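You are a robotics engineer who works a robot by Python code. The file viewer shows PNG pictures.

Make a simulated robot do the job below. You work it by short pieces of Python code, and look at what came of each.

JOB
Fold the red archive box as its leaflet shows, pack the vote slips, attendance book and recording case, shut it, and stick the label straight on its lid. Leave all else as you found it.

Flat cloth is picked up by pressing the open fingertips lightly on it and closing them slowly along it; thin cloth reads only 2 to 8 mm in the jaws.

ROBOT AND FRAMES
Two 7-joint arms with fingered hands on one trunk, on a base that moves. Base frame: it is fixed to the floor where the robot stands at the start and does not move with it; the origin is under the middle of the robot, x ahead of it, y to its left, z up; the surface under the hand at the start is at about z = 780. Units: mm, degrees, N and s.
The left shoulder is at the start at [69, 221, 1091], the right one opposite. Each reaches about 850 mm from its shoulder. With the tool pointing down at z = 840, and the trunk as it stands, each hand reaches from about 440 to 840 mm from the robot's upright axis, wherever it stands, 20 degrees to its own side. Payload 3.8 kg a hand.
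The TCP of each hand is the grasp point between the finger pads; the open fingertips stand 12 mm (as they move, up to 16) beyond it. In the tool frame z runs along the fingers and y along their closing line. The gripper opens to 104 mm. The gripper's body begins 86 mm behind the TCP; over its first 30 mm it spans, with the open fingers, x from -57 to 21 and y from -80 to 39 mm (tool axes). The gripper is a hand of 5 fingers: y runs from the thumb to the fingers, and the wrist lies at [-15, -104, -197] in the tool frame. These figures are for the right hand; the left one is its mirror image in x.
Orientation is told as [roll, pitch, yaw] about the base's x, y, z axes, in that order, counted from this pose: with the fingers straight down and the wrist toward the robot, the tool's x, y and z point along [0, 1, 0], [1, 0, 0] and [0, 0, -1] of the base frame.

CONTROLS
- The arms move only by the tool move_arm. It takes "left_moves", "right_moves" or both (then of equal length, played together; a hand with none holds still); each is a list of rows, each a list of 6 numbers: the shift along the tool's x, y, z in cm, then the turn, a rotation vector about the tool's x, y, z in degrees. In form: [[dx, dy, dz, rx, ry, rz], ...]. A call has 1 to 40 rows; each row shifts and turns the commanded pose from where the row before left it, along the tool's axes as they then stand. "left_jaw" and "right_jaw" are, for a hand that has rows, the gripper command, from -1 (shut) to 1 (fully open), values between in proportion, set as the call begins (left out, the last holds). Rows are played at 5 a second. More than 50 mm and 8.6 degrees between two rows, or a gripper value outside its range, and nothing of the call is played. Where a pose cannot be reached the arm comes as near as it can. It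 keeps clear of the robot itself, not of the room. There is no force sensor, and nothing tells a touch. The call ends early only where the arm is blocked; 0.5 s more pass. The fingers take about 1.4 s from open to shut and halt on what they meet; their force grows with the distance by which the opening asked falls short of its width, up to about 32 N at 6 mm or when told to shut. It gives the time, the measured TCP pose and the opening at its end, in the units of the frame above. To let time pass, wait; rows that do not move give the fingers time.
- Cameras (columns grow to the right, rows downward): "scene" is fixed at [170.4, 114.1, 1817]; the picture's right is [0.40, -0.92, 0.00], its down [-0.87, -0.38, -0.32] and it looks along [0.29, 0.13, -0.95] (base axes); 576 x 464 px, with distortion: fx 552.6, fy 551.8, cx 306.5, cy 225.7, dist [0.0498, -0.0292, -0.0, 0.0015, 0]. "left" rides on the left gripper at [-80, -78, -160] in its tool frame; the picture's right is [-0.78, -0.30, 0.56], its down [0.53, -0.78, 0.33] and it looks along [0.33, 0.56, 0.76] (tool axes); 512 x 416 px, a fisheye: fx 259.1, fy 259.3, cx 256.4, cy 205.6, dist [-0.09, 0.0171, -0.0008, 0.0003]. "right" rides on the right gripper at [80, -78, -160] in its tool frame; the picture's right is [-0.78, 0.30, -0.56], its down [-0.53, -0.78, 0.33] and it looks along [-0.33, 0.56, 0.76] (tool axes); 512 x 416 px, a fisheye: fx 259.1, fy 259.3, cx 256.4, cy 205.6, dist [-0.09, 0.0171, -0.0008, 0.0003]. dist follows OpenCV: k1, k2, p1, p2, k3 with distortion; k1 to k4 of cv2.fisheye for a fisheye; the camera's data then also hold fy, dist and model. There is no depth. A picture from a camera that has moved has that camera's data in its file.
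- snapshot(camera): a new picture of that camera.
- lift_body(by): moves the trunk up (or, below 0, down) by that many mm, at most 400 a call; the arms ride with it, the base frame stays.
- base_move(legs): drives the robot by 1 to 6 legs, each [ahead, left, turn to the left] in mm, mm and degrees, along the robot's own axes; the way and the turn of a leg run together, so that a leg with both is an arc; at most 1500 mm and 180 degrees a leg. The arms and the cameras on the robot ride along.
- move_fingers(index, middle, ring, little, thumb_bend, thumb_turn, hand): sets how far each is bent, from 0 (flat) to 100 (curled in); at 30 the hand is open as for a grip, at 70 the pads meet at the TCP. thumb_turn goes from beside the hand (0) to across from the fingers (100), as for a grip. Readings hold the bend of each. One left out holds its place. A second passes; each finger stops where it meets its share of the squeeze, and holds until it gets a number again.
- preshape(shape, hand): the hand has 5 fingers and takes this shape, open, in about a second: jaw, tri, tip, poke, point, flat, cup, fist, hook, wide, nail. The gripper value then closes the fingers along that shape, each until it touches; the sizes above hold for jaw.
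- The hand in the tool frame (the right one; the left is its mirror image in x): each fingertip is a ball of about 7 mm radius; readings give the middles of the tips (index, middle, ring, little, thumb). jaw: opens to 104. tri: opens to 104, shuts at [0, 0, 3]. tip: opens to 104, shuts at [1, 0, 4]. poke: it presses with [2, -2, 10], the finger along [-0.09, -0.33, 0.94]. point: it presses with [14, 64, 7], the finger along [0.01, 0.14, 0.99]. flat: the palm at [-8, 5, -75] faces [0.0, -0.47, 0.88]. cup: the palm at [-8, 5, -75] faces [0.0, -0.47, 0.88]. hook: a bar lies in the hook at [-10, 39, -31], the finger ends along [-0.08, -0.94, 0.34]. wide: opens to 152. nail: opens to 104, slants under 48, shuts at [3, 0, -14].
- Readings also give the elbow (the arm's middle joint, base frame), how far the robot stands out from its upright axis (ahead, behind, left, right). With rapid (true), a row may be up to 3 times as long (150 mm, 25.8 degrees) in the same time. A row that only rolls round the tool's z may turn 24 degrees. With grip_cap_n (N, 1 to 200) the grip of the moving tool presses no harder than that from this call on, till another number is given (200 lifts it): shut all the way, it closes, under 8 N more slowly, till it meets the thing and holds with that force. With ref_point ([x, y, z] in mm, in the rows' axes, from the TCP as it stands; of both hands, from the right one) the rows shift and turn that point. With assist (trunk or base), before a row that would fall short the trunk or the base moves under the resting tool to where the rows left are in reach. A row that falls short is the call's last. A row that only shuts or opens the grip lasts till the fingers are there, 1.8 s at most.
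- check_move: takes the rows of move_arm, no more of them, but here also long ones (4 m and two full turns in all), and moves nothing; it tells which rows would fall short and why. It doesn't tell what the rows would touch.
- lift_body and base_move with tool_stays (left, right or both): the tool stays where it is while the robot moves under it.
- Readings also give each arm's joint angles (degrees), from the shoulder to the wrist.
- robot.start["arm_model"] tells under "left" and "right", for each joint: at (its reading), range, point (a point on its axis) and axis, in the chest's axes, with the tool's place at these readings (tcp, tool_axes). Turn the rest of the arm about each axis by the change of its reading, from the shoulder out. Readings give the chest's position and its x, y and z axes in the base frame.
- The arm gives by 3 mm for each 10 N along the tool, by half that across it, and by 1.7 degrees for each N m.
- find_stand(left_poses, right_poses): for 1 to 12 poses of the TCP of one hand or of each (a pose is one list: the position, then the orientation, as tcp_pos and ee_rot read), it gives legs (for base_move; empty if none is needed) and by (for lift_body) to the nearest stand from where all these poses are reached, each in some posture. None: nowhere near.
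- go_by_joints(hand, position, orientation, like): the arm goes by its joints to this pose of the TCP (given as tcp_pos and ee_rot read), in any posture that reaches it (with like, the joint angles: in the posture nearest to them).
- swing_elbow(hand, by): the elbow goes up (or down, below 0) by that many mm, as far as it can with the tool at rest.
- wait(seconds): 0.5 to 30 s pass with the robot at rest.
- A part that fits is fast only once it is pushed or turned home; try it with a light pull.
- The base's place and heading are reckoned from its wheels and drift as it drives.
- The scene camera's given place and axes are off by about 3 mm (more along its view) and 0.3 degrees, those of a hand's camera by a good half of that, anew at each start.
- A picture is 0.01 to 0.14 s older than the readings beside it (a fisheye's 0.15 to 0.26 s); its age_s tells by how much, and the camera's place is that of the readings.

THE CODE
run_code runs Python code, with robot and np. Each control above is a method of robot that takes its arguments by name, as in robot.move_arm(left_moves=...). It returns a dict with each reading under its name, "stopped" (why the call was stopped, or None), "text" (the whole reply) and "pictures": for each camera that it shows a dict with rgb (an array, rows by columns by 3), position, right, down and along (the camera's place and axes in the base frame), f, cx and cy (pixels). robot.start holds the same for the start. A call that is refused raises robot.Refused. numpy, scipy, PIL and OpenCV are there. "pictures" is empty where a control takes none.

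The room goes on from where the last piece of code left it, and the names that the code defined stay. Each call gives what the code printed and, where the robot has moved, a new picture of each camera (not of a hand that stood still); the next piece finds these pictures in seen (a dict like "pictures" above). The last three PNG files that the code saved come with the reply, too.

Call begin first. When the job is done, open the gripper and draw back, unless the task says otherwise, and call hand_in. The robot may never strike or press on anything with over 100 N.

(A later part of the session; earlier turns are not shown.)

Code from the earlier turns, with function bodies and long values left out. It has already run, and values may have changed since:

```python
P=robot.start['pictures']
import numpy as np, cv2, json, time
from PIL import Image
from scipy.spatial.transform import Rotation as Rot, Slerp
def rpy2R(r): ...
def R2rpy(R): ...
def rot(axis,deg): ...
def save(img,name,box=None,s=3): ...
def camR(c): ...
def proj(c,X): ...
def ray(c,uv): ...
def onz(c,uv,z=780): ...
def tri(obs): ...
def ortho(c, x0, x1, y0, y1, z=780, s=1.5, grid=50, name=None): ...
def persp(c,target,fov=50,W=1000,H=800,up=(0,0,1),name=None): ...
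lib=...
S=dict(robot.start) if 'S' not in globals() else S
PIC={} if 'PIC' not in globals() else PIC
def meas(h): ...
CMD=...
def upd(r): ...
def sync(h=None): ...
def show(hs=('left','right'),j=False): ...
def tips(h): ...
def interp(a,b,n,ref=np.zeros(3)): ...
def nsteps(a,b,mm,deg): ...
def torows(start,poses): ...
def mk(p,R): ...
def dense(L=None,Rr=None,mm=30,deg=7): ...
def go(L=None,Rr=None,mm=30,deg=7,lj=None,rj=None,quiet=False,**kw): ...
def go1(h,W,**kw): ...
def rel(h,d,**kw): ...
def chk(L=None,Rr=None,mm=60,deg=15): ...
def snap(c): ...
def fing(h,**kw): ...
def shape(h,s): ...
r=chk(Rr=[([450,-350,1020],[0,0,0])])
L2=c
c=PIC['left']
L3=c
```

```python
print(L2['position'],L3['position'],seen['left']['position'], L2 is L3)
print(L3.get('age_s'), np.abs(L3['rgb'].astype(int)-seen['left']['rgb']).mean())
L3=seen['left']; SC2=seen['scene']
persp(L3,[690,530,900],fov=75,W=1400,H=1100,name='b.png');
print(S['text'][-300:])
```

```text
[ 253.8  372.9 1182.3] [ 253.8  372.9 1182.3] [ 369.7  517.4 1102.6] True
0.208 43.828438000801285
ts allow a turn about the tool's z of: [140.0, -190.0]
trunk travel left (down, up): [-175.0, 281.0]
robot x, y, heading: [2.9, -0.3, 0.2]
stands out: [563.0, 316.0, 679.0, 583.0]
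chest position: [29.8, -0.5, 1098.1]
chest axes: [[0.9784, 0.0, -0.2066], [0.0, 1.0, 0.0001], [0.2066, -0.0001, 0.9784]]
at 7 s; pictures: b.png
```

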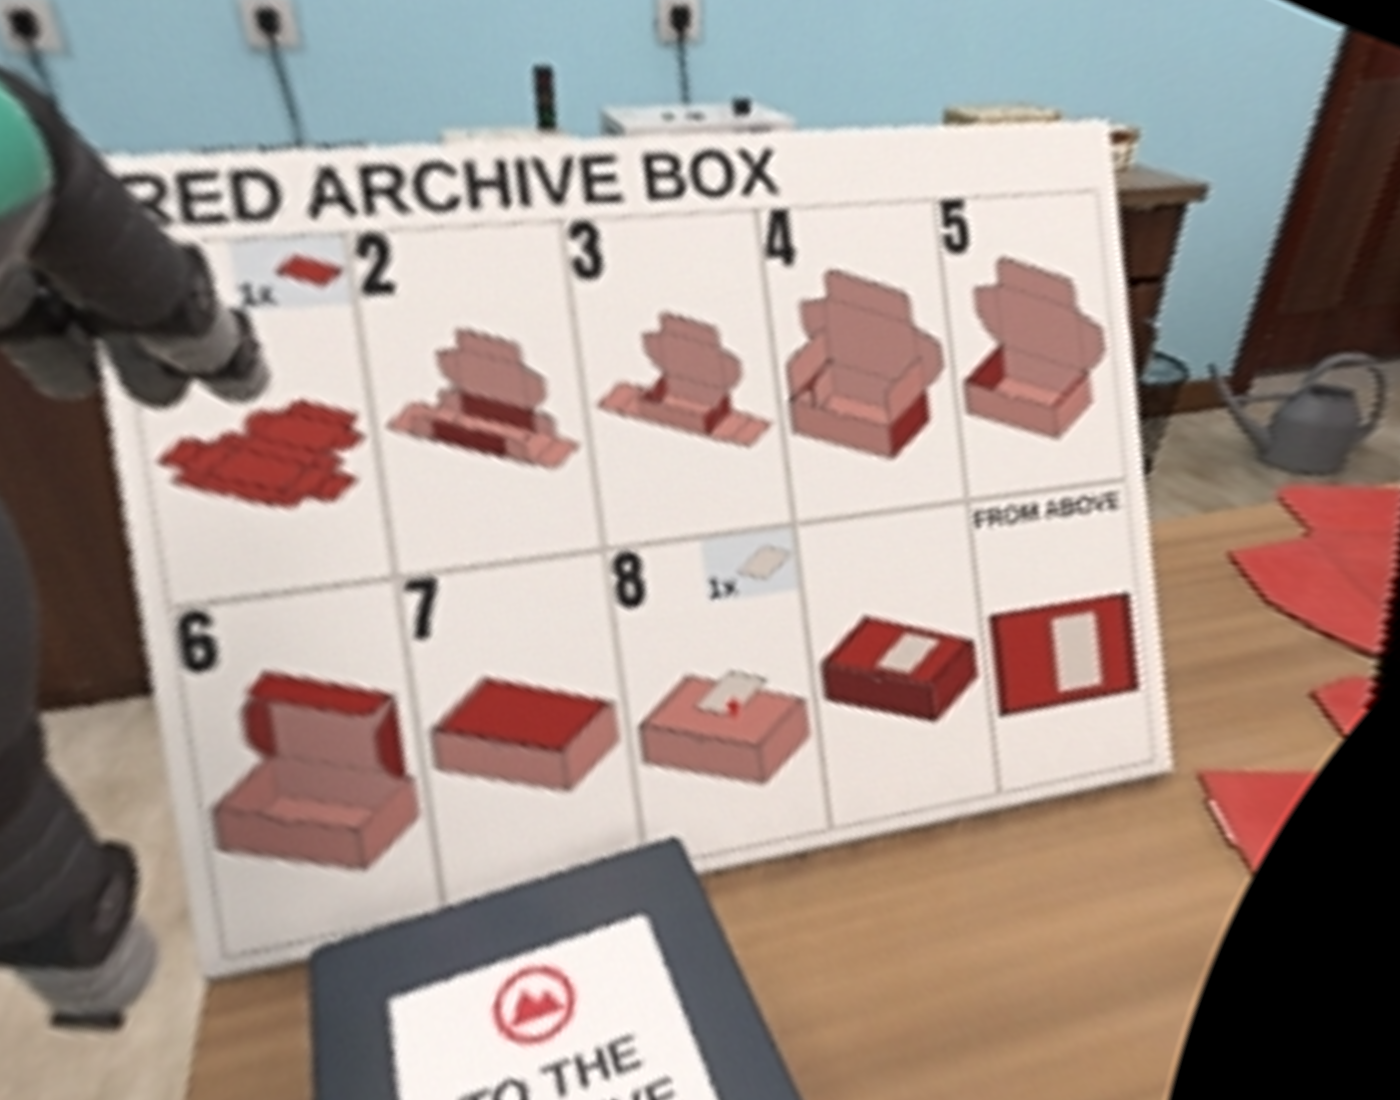

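```python
go(L=[([420,470,1020],[0,-10,0]),([430,330,1000],[0,0,-30])],Rr=[([450,-250,1020],[0,0,0]),([500,-120,980],[0,0,0])])
t0=time.time()
FT={}
fing('right',thumb_bend=0,thumb_turn=0)
for b in range(0,101,10):
    fing('right',index=b,middle=b,ring=b,little=b); FT[b]=np.array(S['right_fingertips']); print(b,S['right_bend'],S['right_fingertips'][:4])
fing('right',index=0,middle=0,ring=0,little=0)
TT={}
for tt in (0,50,97):
    for tb in (0,15,30,50,70,100):
        fing('right',thumb_bend=tb,thumb_turn=tt); TT[tb,tt]=np.array(S['right_fingertips'][4]); print(tb,tt,S['right_bend'][4:],TT[tb,tt])
print(time.time()-t0,S['time_s'])
shape('right','jaw')
```

```text
left [ 431.8  330.5 1000.8] [  0.1   0.3 -29.7] err [1.8 0.5 0.8] [0.2 0.2 0.3] gap 103.5 [30.0, 30.0, 30.0, 30.0, 30.0, 97.0] 
right [ 499.1 -120.5  981.4] [-0.2  0.   0.1] err [-0.9 -0.5  1.4] [-0.2 -0.   0.1] gap 103.9 [30.0, 30.0, 30.0, 30.0, 30.0, 97.0] 
0 [14.0, 3.0, 1.0, 8.0, 3.0, 13.0] [[9.5, 79.4, -8.5], [-11.1, 102.3, -15.8], [-32.6, 97.2, -23.4], [-51.5, 71.2, -30.3]]
10 [11.0, 10.0, 10.0, 9.0, 0.0, 5.0] [[9.3, 82.4, -10.5], [-9.6, 91.7, -7.3], [-31.3, 86.5, -12.6], [-50.6, 70.3, -28.4]]
20 [20.0, 20.0, 20.0, 22.0, 0.0, 5.0] [[7.8, 70.6, -2.8], [-11.0, 76.0, 1.7], [-29.2, 73.5, -5.0], [-45.8, 62.5, -22.4]]
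30 [30.0, 30.0, 30.0, 31.0, 0.0, 5.0] [[6.7, 59.2, 2.9], [-10.8, 59.5, 3.9], [-28.2, 59.7, -0.6], [-43.5, 54.9, -17.9]]
40 [30.0, 40.0, 40.0, 41.0, 0.0, 5.0] [[6.7, 59.2, 2.9], [-11.3, 46.1, 3.8], [-28.0, 47.3, 0.7], [-43.0, 46.4, -13.9]]
50 [44.0, 50.0, 50.0, 46.0, 0.0, 5.0] [[5.8, 40.0, 6.1], [-11.1, 33.7, 3.6], [-28.0, 34.6, 0.3], [-44.2, 40.9, -12.7]]
60 [59.0, 60.0, 60.0, 59.0, 0.0, 5.0] [[5.7, 19.7, 3.3], [-11.4, 20.0, 4.2], [-28.2, 21.2, 0.4], [-42.4, 22.9, -12.8]]
70 [70.0, 70.0, 70.0, 69.0, 0.0, 5.0] [[6.2, 7.0, 3.3], [-11.0, 6.7, 3.9], [-26.8, 7.7, -0.1], [-40.1, 10.4, -12.5]]
80 [78.0, 80.0, 80.0, 77.0, 0.0, 5.0] [[4.6, -9.7, -11.2], [-9.8, -9.6, -15.4], [-24.2, -10.5, -19.0], [-41.2, -5.5, -22.4]]
90 [88.0, 90.0, 90.0, 87.0, 0.0, 5.0] [[3.7, -16.9, -32.7], [-9.1, -13.7, -38.8], [-23.5, -15.8, -44.2], [-34.2, -14.7, -42.4]]
100 [98.0, 100.0, 100.0, 96.0, 0.0, 5.0] [[5.2, -9.1, -54.3], [-8.9, -7.4, -57.8], [-24.4, -9.0, -63.7], [-32.1, -13.8, -60.0]]
0 0 [0.0, 5.0] [107.4 -45.4 -89.9]
15 0 [14.0, 6.0] [108.3 -40.  -85.6]
30 0 [29.0, 1.0] [108.2 -27.8 -79.1]
50 0 [40.0, 10.0] [101.5  -5.2 -73. ]
70 0 [33.0, 12.0] [ 94.4  13.5 -64.4]
100 0 [100.0, 19.0] [ 43.   43.3 -50.4]
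0 50 [3.0, 40.0] [ 76.4 -70.8 -35.3]
15 50 [22.0, 54.0] [ 71.3 -66.8 -27.7]
30 50 [31.0, 50.0] [ 70.9 -55.6 -21.2]
50 50 [32.0, 56.0] [ 69.8 -48.2 -17.7]
70 50 [3.0, 46.0] [ 63.  -18.5 -11.8]
100 50 [88.0, 31.0] [ 46.   24.8 -22.5]
0 97 [8.0, 46.0] [ 71.6 -70.2 -28.9]
15 97 [22.0, 93.0] [  9.  -71.7  -4. ]
30 97 [31.0, 96.0] [  4.  -60.1   0.6]
50 97 [32.0, 100.0] [  2.3 -46.    3.9]
70 97 [32.0, 100.0] [  3.5 -15.4   5.2]
100 97 [84.0, 78.0] [ 8.7 19.5 -7.1]
37.9788773059845 45.8
at 47 s; pictures: scene, right, left
```

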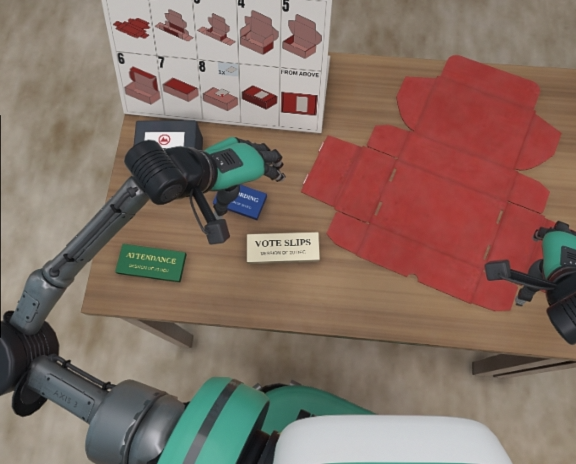

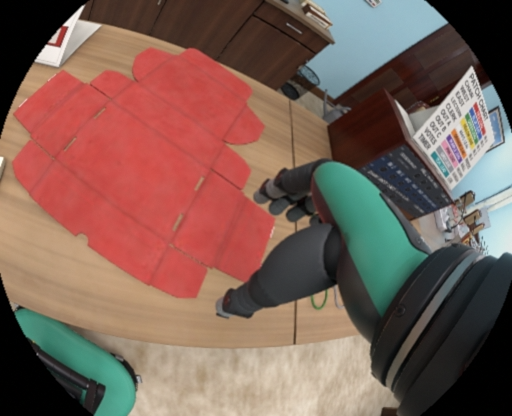

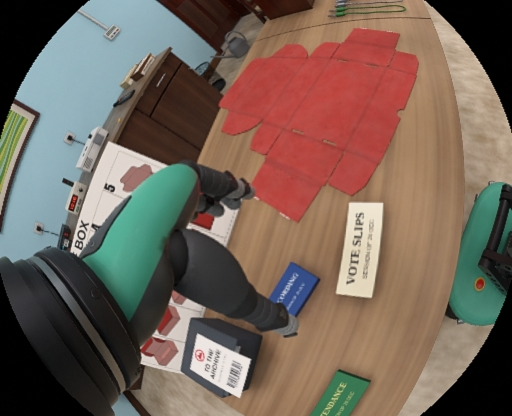

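```python
go(L=[([520,190,960],[0,0,-75])],Rr=[([520,-20,980],[0,0,0])])
ims=[]
for sh,j in (('nail',None),('nail',-0.6),('poke',None),('point',None),('hook',None),('flat',None)):
    shape('right',sh)
    if j is not None: go(Rr=[CMD['right']]*3,rj=j,quiet=True)
    print(sh,j,S['right_finger_gap'],S['right_bend'],S['right_fingertips'])
    c=snap('left'); v=persp(c,[520,-20,1020],fov=45,W=450,H=500)
    c2=snap('right'); v2=persp(c2,[520,-20,1000],fov=65,W=450,H=500)
    ims.append(np.vstack([v['rgb'],v2['rgb']]))
Image.fromarray(np.hstack(ims[:3])).save('a.png');Image.fromarray(np.hstack(ims[3:])).save('b.png')
```

```text
left [521.  187.9 956.6] [ -0.3   0.  -75.3] err [ 1.  -2.1 -3.4] [-0.1  0.3 -0.3] gap 103.5 [30.0, 30.0, 30.0, 30.0, 30.0, 97.0] 
right [519.2 -21.2 979.9] [-0.2 -0.1  0.1] err [-0.8 -1.2 -0.1] [-0.2 -0.1  0.1] gap 97.3 [31.0, 30.0, 30.0, 31.0, 35.0, 97.0] 
nail None 91.6 [31.0, 90.0, 93.0, 93.0, 35.0, 97.0] [[0.5, 58.1, 1.4], [-8.8, -2.9, -42.1], [-24.9, -7.4, -54.1], [-36.7, -8.2, -56.9], [1.5, -60.4, 1.1]]
nail -0.6 20.1 [72.0, 93.0, 95.0, 96.0, 50.0, 100.0] [[3.4, 18.0, -13.6], [-8.1, -2.3, -47.0], [-24.6, -7.0, -54.3], [-35.4, -8.4, -61.5], [1.8, -17.5, -14.5]]
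poke None 0.2 [71.0, 92.0, 93.0, 92.0, 100.0, 95.0] [[2.6, 2.5, 4.1], [-8.9, -2.6, -44.9], [-25.0, -7.3, -53.8], [-37.7, -7.6, -55.4], [9.5, 0.6, -38.7]]
point None 0.2 [27.0, 98.0, 97.0, 97.0, 96.0, 59.0] [[14.0, 61.0, 2.9], [-9.9, -7.4, -55.5], [-25.2, -11.1, -57.6], [-37.0, -10.5, -63.4], [17.7, 33.0, -26.5]]
hook None 40.2 [56.0, 50.0, 55.0, 64.0, 34.0, 18.0] [[8.1, 35.3, -14.8], [-10.4, 39.1, -8.5], [-28.3, 33.0, -13.3], [-48.2, 23.6, -28.7], [49.1, 49.8, -41.9]]
flat None 95.8 [4.0, 3.0, 3.0, 8.0, 34.0, 15.0] [[10.8, 93.5, -21.0], [-11.7, 102.4, -15.8], [-32.0, 93.6, -19.8], [-54.3, 70.7, -32.1], [41.7, 55.1, -46.2]]
at 61 s; pictures: scene, right, left, a.png, b.png
```

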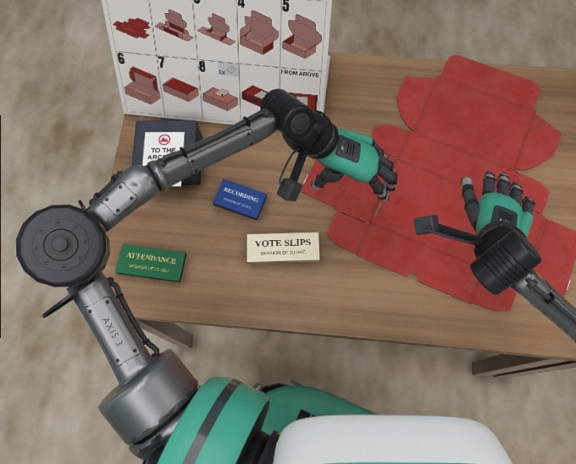

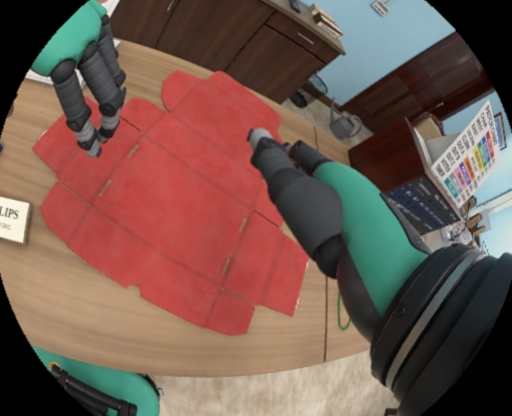

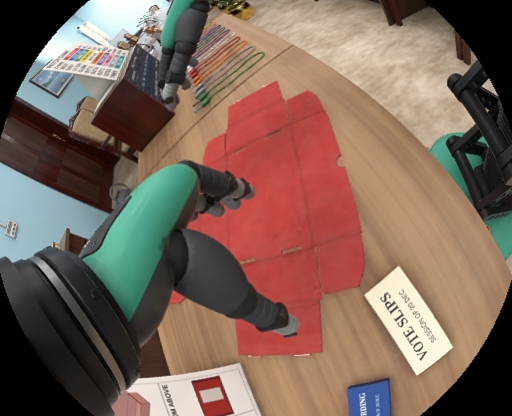

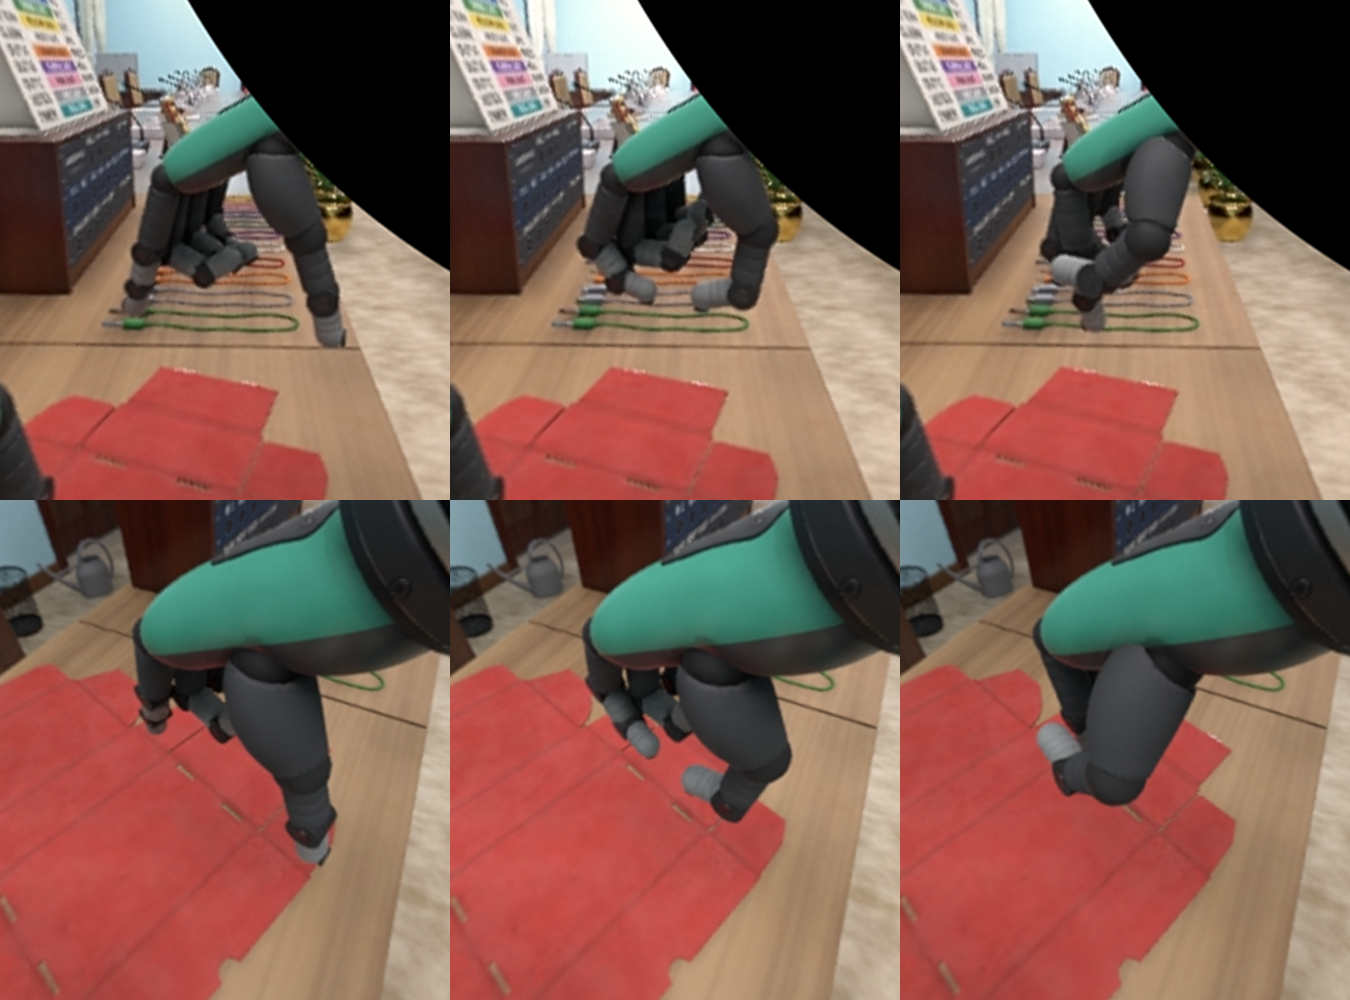

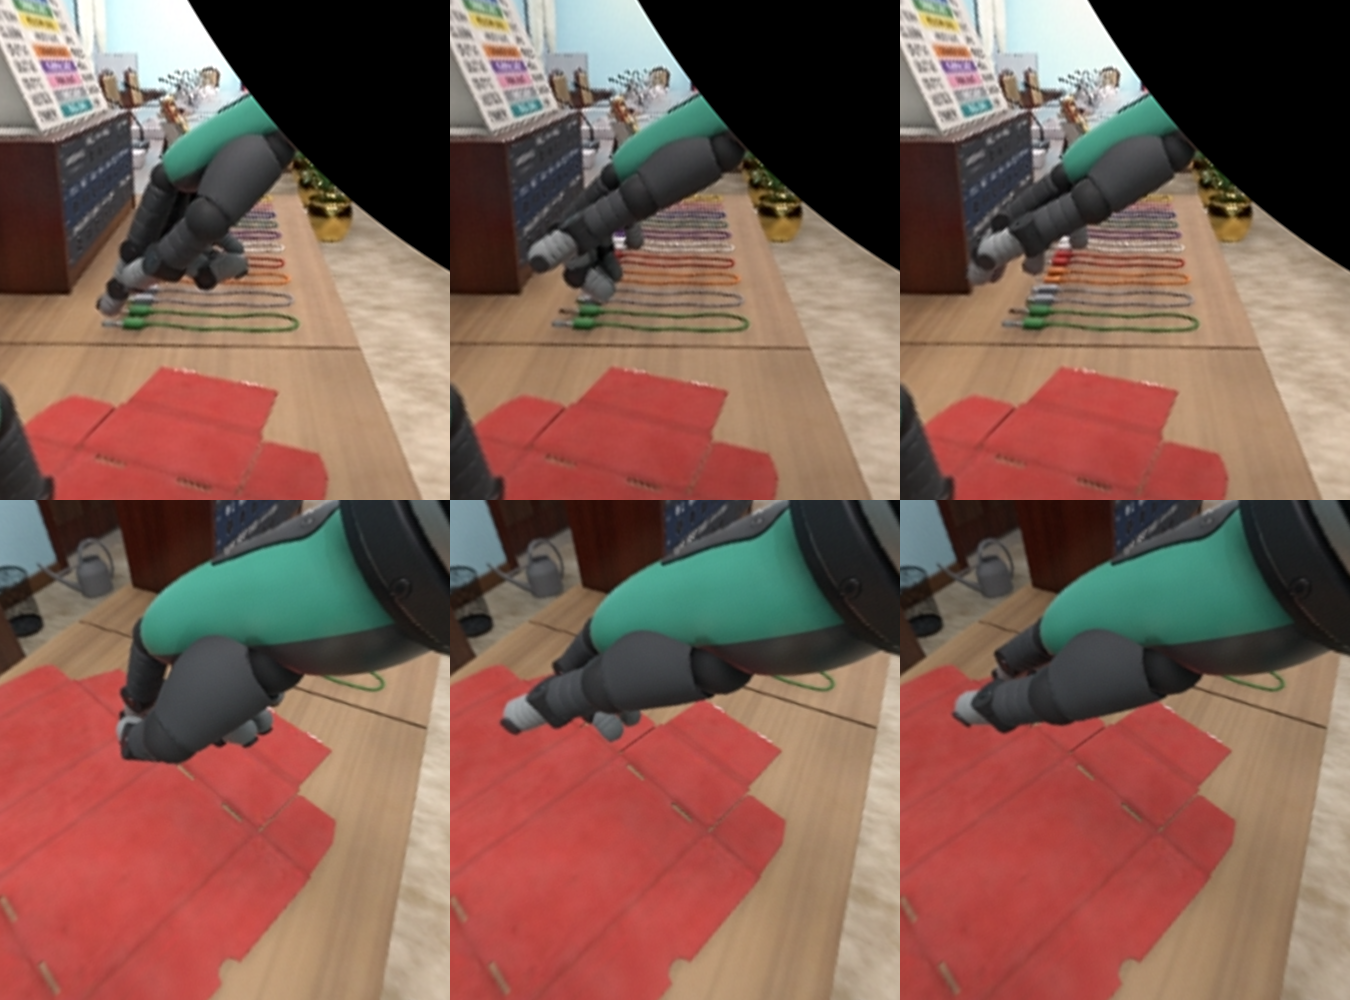

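```python
shape('right','nail')
go(L=[([520,300,960],[0,0,-50])],Rr=[([520,-130,880],[0,0,0])])
upd(robot.wait(seconds=1)); show()
VA=snap('right'); VB=snap('left')
ortho(VA,440,800,-280,320,s=2.2,name='a.png'); ortho(VB,440,800,-280,320,s=2.2,name='b.png')
persp(VA,[520,20,780],fov=80,W=1400,H=900,name='c.png');
```

```text
left [519.  299.8 958.6] [ -0.2  -0.3 -50. ] err [-1.  -0.2 -1.4] [-0.4 -0.  -0. ] gap 103.5 [30.0, 30.0, 30.0, 30.0, 30.0, 97.0] 
right [ 520.1 -129.2  881.2] [-0.1 -0.1  0.1] err [0.1 0.8 1.2] [-0.1 -0.1  0.1] gap 104.1 [30.0, 93.0, 95.0, 96.0, 30.0, 97.0] 
left [519.1 299.7 958.6] [ -0.1  -0.1 -50.1] err [-0.9 -0.3 -1.4] [-0.1  0.  -0.1] gap 103.5 [30.0, 30.0, 30.0, 30.0, 30.0, 97.0] 
right [ 520.2 -128.9  881.3] [-0.1  0.   0.1] err [0.2 1.1 1.3] [-0.1 -0.   0.1] gap 104.1 [30.0, 93.0, 95.0, 96.0, 30.0, 97.0]
at 64 s; pictures: scene, right, left, a.png, b.png, c.png
```

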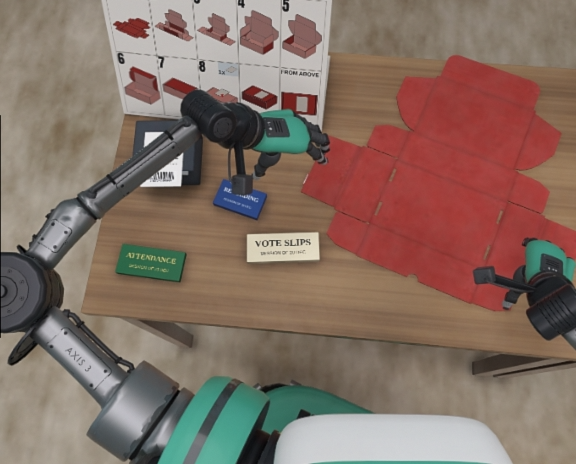

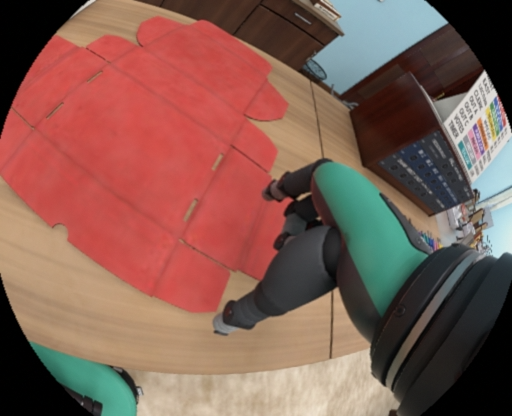

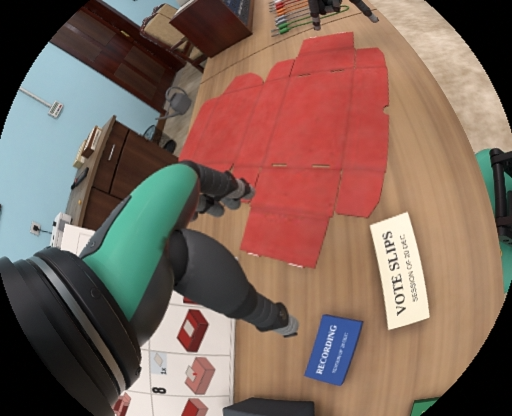

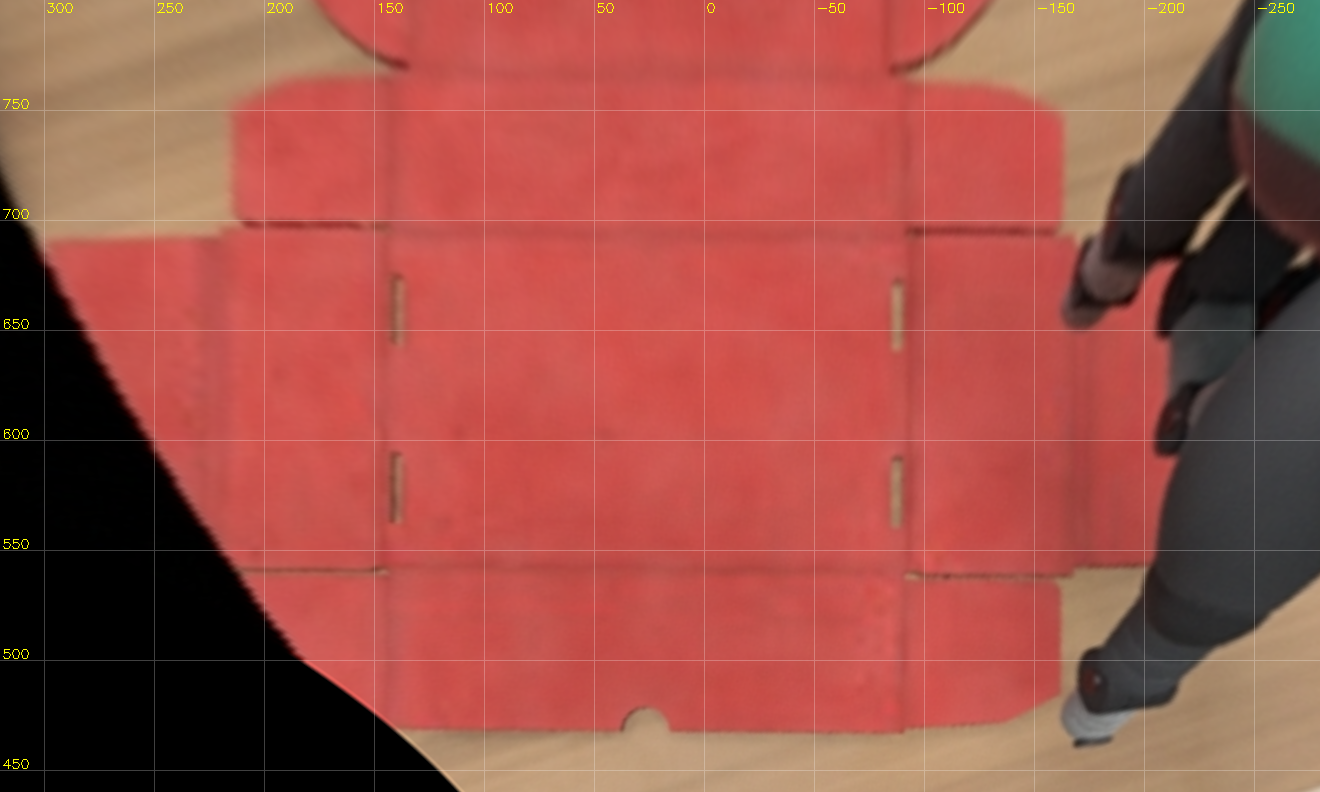

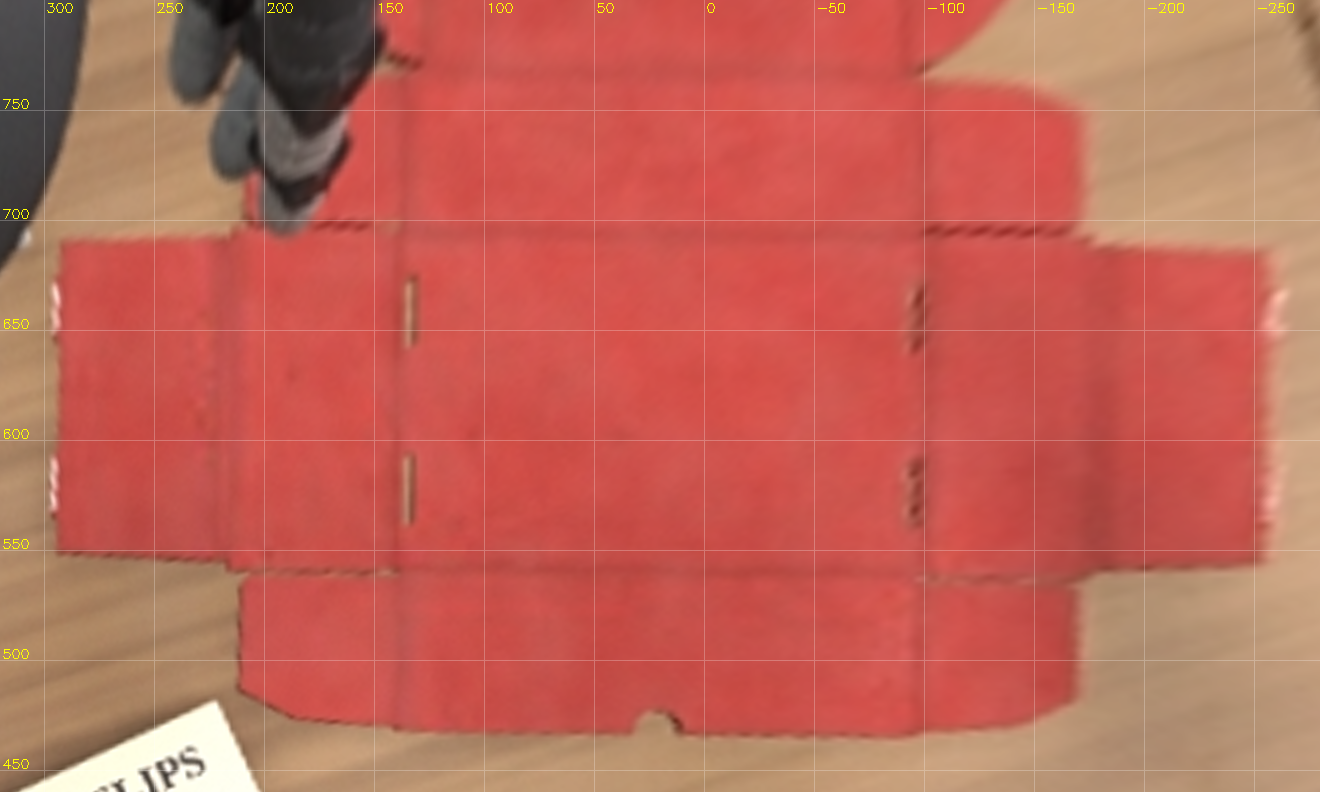

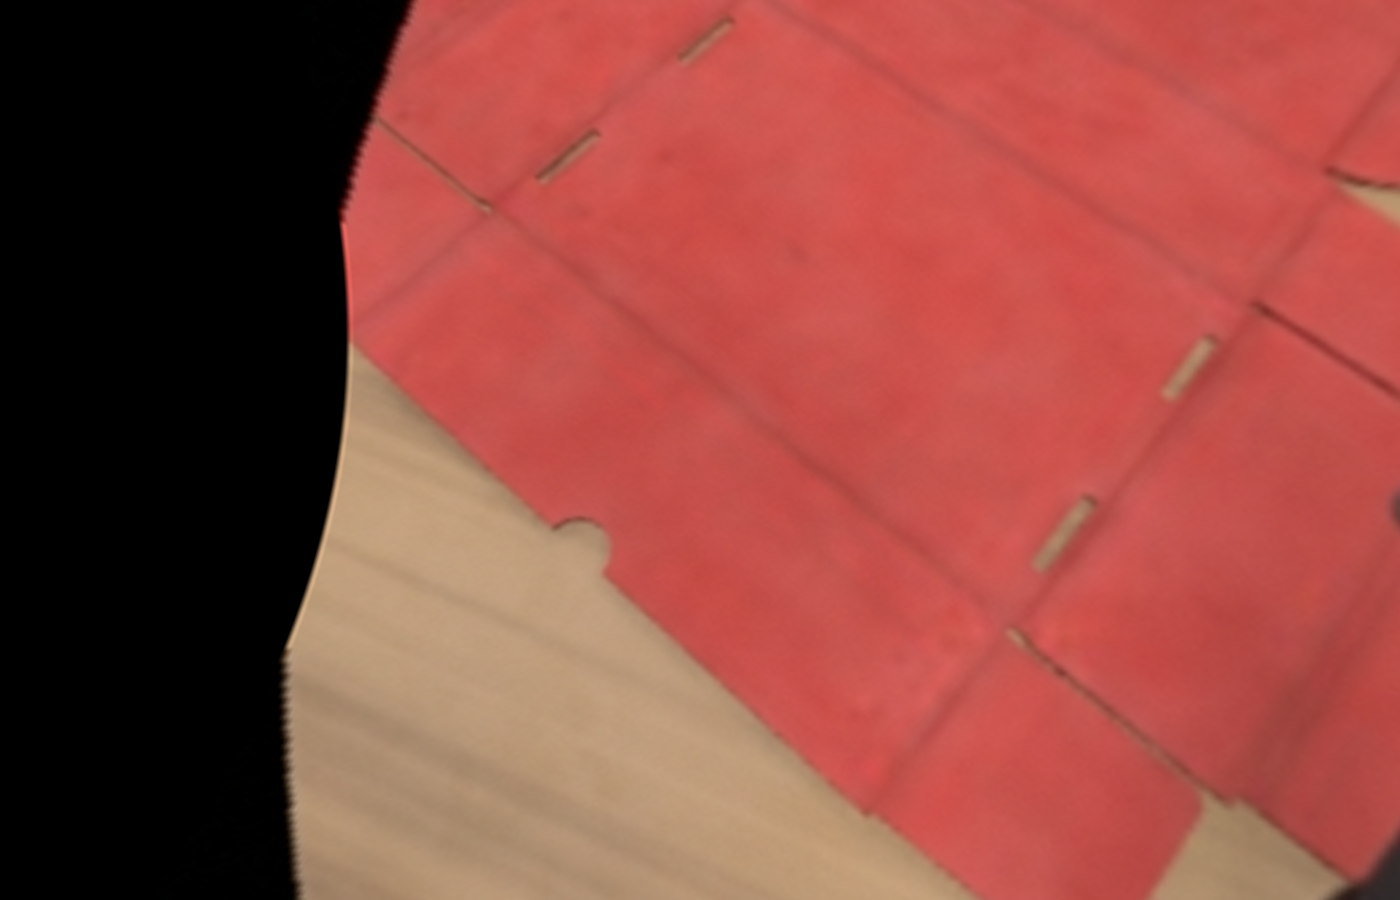

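```python
def rec(h):
    c=dict(snap(h)); c['hand']=h; return c
VIEWS=[]
for c,h in ((P['right'],'right'),(VA,'right'),(VB,'left'),(SC2,'scene')):
    c=dict(c); c['hand']=h; VIEWS.append(c)
for pr in (([620,-120,900],[0,10,25]),([640,-20,900],[0,15,-10]),([600,-100,920],[0,0,55])):
    go(Rr=[pr],quiet=True); upd(robot.wait(seconds=0.5)); VIEWS.append(rec('right'))
go(Rr=[([500,-250,950],[0,0,20])],quiet=True)
for pl in (([530,150,890],[0,0,0]),([620,150,900],[0,10,-25]),([640,60,900],[0,15,10]),([600,130,920],[0,0,-55])):
    go(L=[pl],quiet=True); upd(robot.wait(seconds=0.5)); VIEWS.append(rec('left'))
go(L=[([520,300,960],[0,0,-50])])
ims=[cv2.resize(ortho(c,440,1000,-280,320,z=783,s=1,grid=0),None,fx=.55,fy=.55) for c in VIEWS]
ims.append(ims[0]*0)
Image.fromarray(np.vstack([np.hstack(ims[i:i+4]) for i in (0,4,8)])).save('a.png')
```

```text
left [591.4 377.5 954.4] [  2.5  -1.9 -69.3] err [71.4 77.5 -5.6] [ -0.4  -3.1 -19.3] gap 103.5 [30.0, 30.0, 30.0, 30.0, 30.0, 97.0]
at 84 s; pictures: scene, right, left, a.png
```

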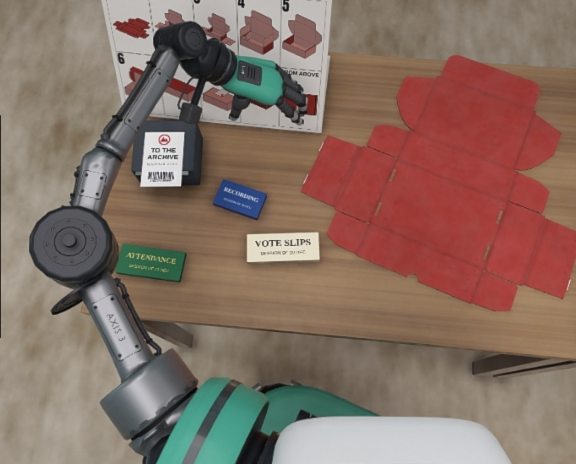

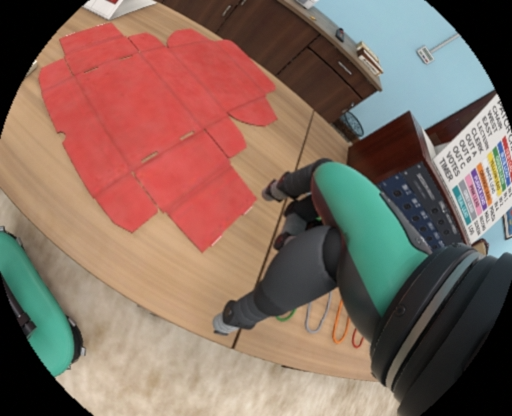

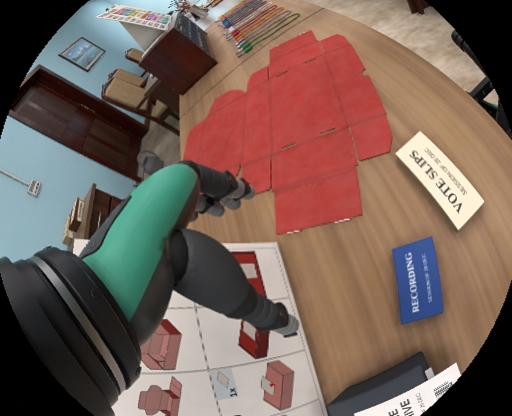

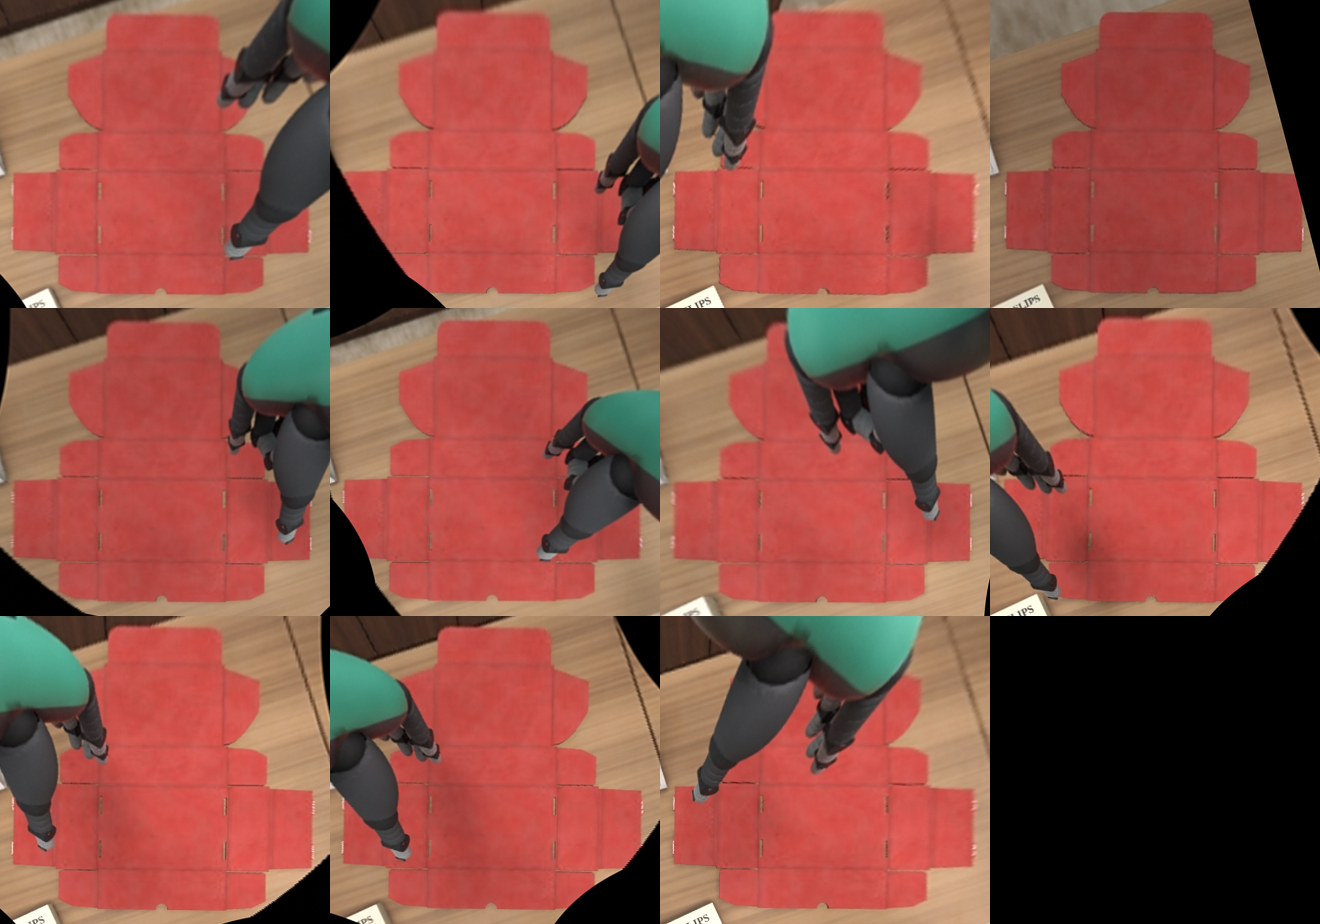

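```python
print(S['text'][:900])
d=np.abs(seen['scene']['rgb'].astype(int)-SC2['rgb']).sum(2); print('leaflet corner diff',d[118:135,200:330].mean(), d[200:260,330:450].mean())
for c in VIEWS[4:]: print(c['hand'],c['position'])
lib=r'''
class Halt(Exception): pass
def go(L=None,Rr=None,mm=30,deg=7,lj=None,rj=None,quiet=False,tol=9,**kw):
    out=dense(L,Rr,mm,deg); N=len(next(iter(out.values())))
    for i in range(0,N,40):
        args={h+'_moves':torows(CMD[h],out[h][i:i+40]) for h in out}
        if lj is not None and 'left' in out: args['left_jaw']=lj
        if rj is not None and 'right' in out: args['right_jaw']=rj
        r=upd(robot.move_arm(**args,**kw)); globals()['LAST']=r
        bad=bool(r['stopped'])
        for h in out:
            CMD[h]=out[h][i:i+40][-1]; p,R=meas(h)
            if np.linalg.norm(p-CMD[h][0])>tol or np.degrees(Rot.from_matrix(R@CMD[h][1].T).magnitude())>tol/2: bad=True
        extra=[l for l in r['text'].split('\n') if l.split(':')[0] not in KNOWN]
        if extra: print('NOTE',extra)
        if bad:
            show(list(out),True)
            for h in out: sync(h)
            raise Halt('move fell short')
    if not quiet: show(list(out))
    return True
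KNOWN=set(l.split(':')[0] for l in robot.start['text'].split('\n'))|{"left joints allow a turn about the tool's z of","right joints allow a turn about the tool's z of"}
'''
open('lib2.py','w').write(lib); exec(lib)
sync('left')
go(L=[([520,300,970],[0,0,-50])]); show(j=True)
```

```text
time_s: 84.1
left_tcp_pos: [591.4, 377.5, 954.4]
left_ee_rot: [2.5, -1.9, -69.3]
left_finger_gap: 103.5
left_shape: jaw
left_bend: [30.0, 30.0, 30.0, 30.0, 30.0, 97.0]
left_fingertips: [[-6.4, 58.3, 2.9], [10.9, 59.0, 4.1], [28.0, 60.2, -0.6], [43.5, 57.1, -18.5], [-0.2, -58.6, 1.9]]
left_joint angles: [-56.0, 120.4, 63.3, 63.1, 139.8, -73.9, -75.1]
left_elbow: [231.7, 458.7, 1147.4]
right_tcp_pos: [499.1, -247.8, 950.1]
right_ee_rot: [0.3, 0.0, 19.7]
right_finger_gap: 104.1
right_shape: nail
right_bend: [30.0, 93.0, 95.0, 96.0, 30.0, 97.0]
right_fingertips: [[1.9, 58.9, 2.4], [-9.2, -3.7, -46.9], [-25.1, -7.1, -55.4], [-36.3, -8.5, -62.3], [0.3, -58.9, 2.4]]
right_joint angles: [67.6, 74.6, -43.7, 122.5, 74.8, -71.8, 25.0]
right_elbow: [159.6, -494.7, 1057.6]
left joints allow a turn about the tool's z of: [40.0, -200.0]
trunk travel left (down, up): [-175.0, 281.0]
robot x, y, heading:
leaflet corner diff 47.14932126696833 3.3418055555555557
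right [ 542.3  -67.  1072.4]
right [ 623.7   64.4 1076.2]
right [ 490.7 -118.4 1078.5]
left [ 453.7   70.4 1049. ]
left [ 542.7   99.6 1069. ]
left [ 573.3   43.  1071.7]
left [ 508.2  245.5 1071.7]
left [520.6 299.  968.3] [ -0.1   0.3 -50.3] err [ 0.6 -1.  -1.7] [ 0.2  0.3 -0.3] gap 103.5 [30.0, 30.0, 30.0, 30.0, 30.0, 97.0] 
left [520.6 299.  968.3] [ -0.1   0.3 -50.3] err [ 0.6 -1.  -1.7] [ 0.2  0.3 -0.3] gap 103.5 [30.0, 30.0, 30.0, 30.0, 30.0, 97.0] [-38.9, 105.2, 56.2, 101.6, 118.2, -60.0, -30.6]
right [ 499.4 -247.8  949.9] [ 0.4  0.1 19.9] err [-0.6  2.2 -0.1] [ 0.3  0.2 -0.1] gap 104.1 [30.0, 93.0, 95.0, 96.0, 30.0, 97.0] [67.6, 74.6, -43.7, 122.4, 74.8, -71.8, 25.0]
at 85 s; pictures: scene, left
```

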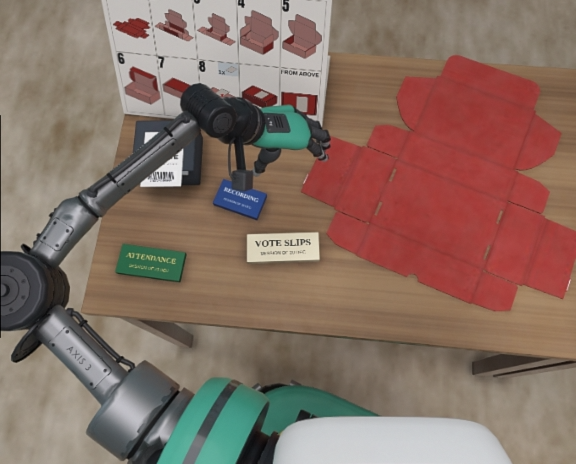

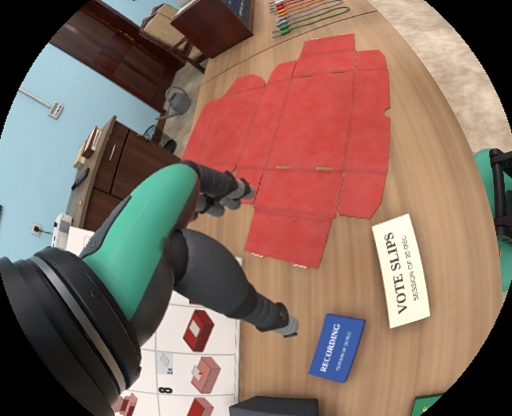

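```python
d=np.abs(seen['scene']['rgb'].astype(int)-SC2['rgb']).sum(2); print('leaflet diff',d[0:80,130:330].mean())
from scipy.optimize import least_squares
feat=[(657,134),(577,134),(655,-91),(576,-90),(478,24),(488,209),(485,-163),(549,290),(688,289),(750,207),(746,-166),(545,-247),(768,130),(766,-92),(887,190),(882,-153),(912,126),(910,-88),(541,212),(538,-168),(694,212),(692,-168),(541,142),(538,-96)]
def patch(c,x,y,h,z=783,s=2):
    im=ortho(c,x-h,x+h,y-h,y+h,z=z,s=s,grid=0).astype(np.float32)
    g=(im[...,1]+1)/(im[...,0]+8); 
    return cv2.GaussianBlur(g,(0,0),1.5),im
OBS=[]
ref=VIEWS[3]
for j,(x,y) in enumerate(feat):
    T,_=patch(ref,x,y,16 if j>3 else 22)
    for i,c in enumerate(VIEWS):
        if i==3: OBS.append((i,j,proj(c,[x,y,783]))); continue
        h=(16 if j>3 else 22)+10
        I,im=patch(c,x,y,h)
        if (im[...,0]<70).mean()>0.02: continue
        m=cv2.matchTemplate(I,T,cv2.TM_CCOEFF_NORMED); _,mx,_,(u,v)=cv2.minMaxLoc(m)
        if mx<0.75 or u in(0,m.shape[1]-1) or v in (0,m.shape[0]-1): continue
        du=(m[v,u-1]-m[v,u+1])/2/(m[v,u-1]-2*mx+m[v,u+1]); dv=(m[v-1,u]-m[v+1,u])/2/(m[v-1,u]-2*mx+m[v+1,u])
        OBS.append((i,j,proj(c,[x-((v+dv)/2-10),y-((u+du)/2-10),783])))
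print(len(OBS))
def corr(c,e):
    R=camR(c); c2=dict(c); c2['position']=c['position']+R.T@e[:3]
    R2=Rot.from_rotvec(np.radians(e[3:])).as_matrix()@R
    c2['right'],c2['down'],c2['along']=R2; return c2
H=['left','right','scene']
def res(v):
    E=v[:18].reshape(3,6); X=v[18:].reshape(-1,3)
    cs=[corr(c,E[H.index(c['hand'])]) for c in VIEWS]
    r=[(proj(cs[i],X[j])-uv)/0.4 for i,j,uv in OBS]
    pr=np.array([[1.7]*3+[.17]*3]*2+[[3,3,5,.3,.3,.3]])
    return np.r_[np.concatenate(r),(E/pr).ravel()]
v0=np.r_[np.zeros(18),np.array([[x,y,783] for x,y in feat]).ravel()]
o=least_squares(res,v0,loss='soft_l1')
E=o.x[:18].reshape(3,6); X=o.x[18:].reshape(-1,3)
print(np.array2string(E,precision=2)); print(np.c_[X,[sum(1 for a in OBS if a[1]==j) for j in range(len(X))]]); print(np.sqrt(np.mean(o.fun[:-18]**2))*.4)
```

```text
leaflet diff 7.880875
196
[[ 4.49 -0.5   1.58  0.2   0.12  0.34]
 [-2.33  1.74  0.77 -0.   -0.5   0.21]
 [-0.54  0.76  0.37  0.09  0.08  0.22]]
[[ 655.6  135.7  779.9   11. ]
 [ 575.1  135.2  780.    11. ]
 [ 653.8  -89.3  781.1   10. ]
 [ 574.6  -88.8  781.2    9. ]
 [ 476.6   24.4  780.6   11. ]
 [ 485.4  210.4  780.2    7. ]
 [ 483.9 -161.7  782.6    7. ]
 [ 546.6  292.3  779.9    7. ]
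 [ 685.5  291.5  780.4    6. ]
 [ 747.3  208.8  781.5    6. ]
 [ 744.3 -163.6  782.8    7. ]
 [ 544.1 -245.2  782.4    7. ]
 [ 766.   132.   780.8    7. ]
 [ 765.   -90.4  780.9    8. ]
 [ 883.6  192.1  782.7    7. ]
 [ 880.3 -149.9  782.7    8. ]
 [ 909.2  128.4  781.9    9. ]
 [ 907.8  -85.   782.2    9. ]
 [ 538.9  213.6  779.6    9. ]
 [ 537.  -166.6  782.3    8. ]
 [ 691.9  213.8  780.1    6. ]
 [ 691.  -166.1  781.5    6. ]
 [ 539.1  143.4  779.7   11. ]
 [ 536.8  -95.1  781.6    9. ]]
0.3279960128930254
at 85 s; pictures: none, as the robot has not moved
```

```python
CE={h:E[i].copy() for i,h in enumerate(H)}; BX=X.copy()
lib=r'''
def snap(c):
    r=upd(robot.snapshot(camera=c)); PIC[c]=corr(r['pictures'][c],CE[c]); return PIC[c]
def sn(c): return corr(seen[c],CE[c])
def hold(h,jaw=None,n=3,**kw): return go1(h,[CMD[h]]*n,jaw=jaw,quiet=True,**kw)
'''
open('lib3.py','w').write(lib); exec(lib)
g=lambda im: cv2.cvtColor(im[0:80,130:330],cv2.COLOR_RGB2GRAY).astype(np.float32)
print('leaflet shift',cv2.phaseCorrelate(g(seen['scene']['rgb']),g(SC2['rgb'])))
go(L=[([520,190,900],[0,-25,-75])],Rr=[([520,-20,1000],[0,0,0])])
ims=[]
for j in (0.3,0,-0.2,-0.5):
    hold('right',j); upd(robot.wait(seconds=0.5))
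    print(j,S['right_finger_gap'],S['right_bend'],S['right_fingertips'][0],S['right_fingertips'][4])
    c=snap('left'); v=persp(c,[520,-20,1020],fov=30,W=700,H=500); ims.append(v['rgb'])
print(c['position'])
Image.fromarray(np.vstack([np.hstack(ims[:2]),np.hstack(ims[2:])])).save('a.png')
```

```text
leaflet shift ((0.005063622553990399, 0.0003812338575741592), 0.9895224629640579)
left [518.2 190.5 900.1] [ -0.2 -24.6 -74.9] err [-1.8  0.5  0.1] [0.3 0.3 0. ] gap 103.5 [30.0, 30.0, 30.0, 30.0, 30.0, 97.0] 
right [ 519.   -18.5 1000.7] [ 0.2  0.3 -0.1] err [-1.   1.5  0.7] [ 0.2  0.3 -0.1] gap 104.1 [30.0, 93.0, 95.0, 96.0, 30.0, 97.0] 
0.3 66.8 [45.0, 93.0, 95.0, 96.0, 40.0, 100.0] [0.5, 41.2, 0.5] [-0.6, -42.3, -0.4]
0 51.5 [57.0, 93.0, 95.0, 96.0, 38.0, 100.0] [0.0, 33.1, -11.9] [-0.1, -34.3, -12.8]
-0.2 43.2 [63.0, 93.0, 95.0, 96.0, 41.0, 100.0] [0.7, 27.7, -14.1] [0.8, -29.2, -14.5]
-0.5 26.6 [71.0, 93.0, 95.0, 96.0, 50.0, 100.0] [1.9, 20.2, -14.5] [2.2, -21.1, -15.5]
[ 404.   300.5 1010.1]
at 95 s; pictures: scene, right, left, a.png
```

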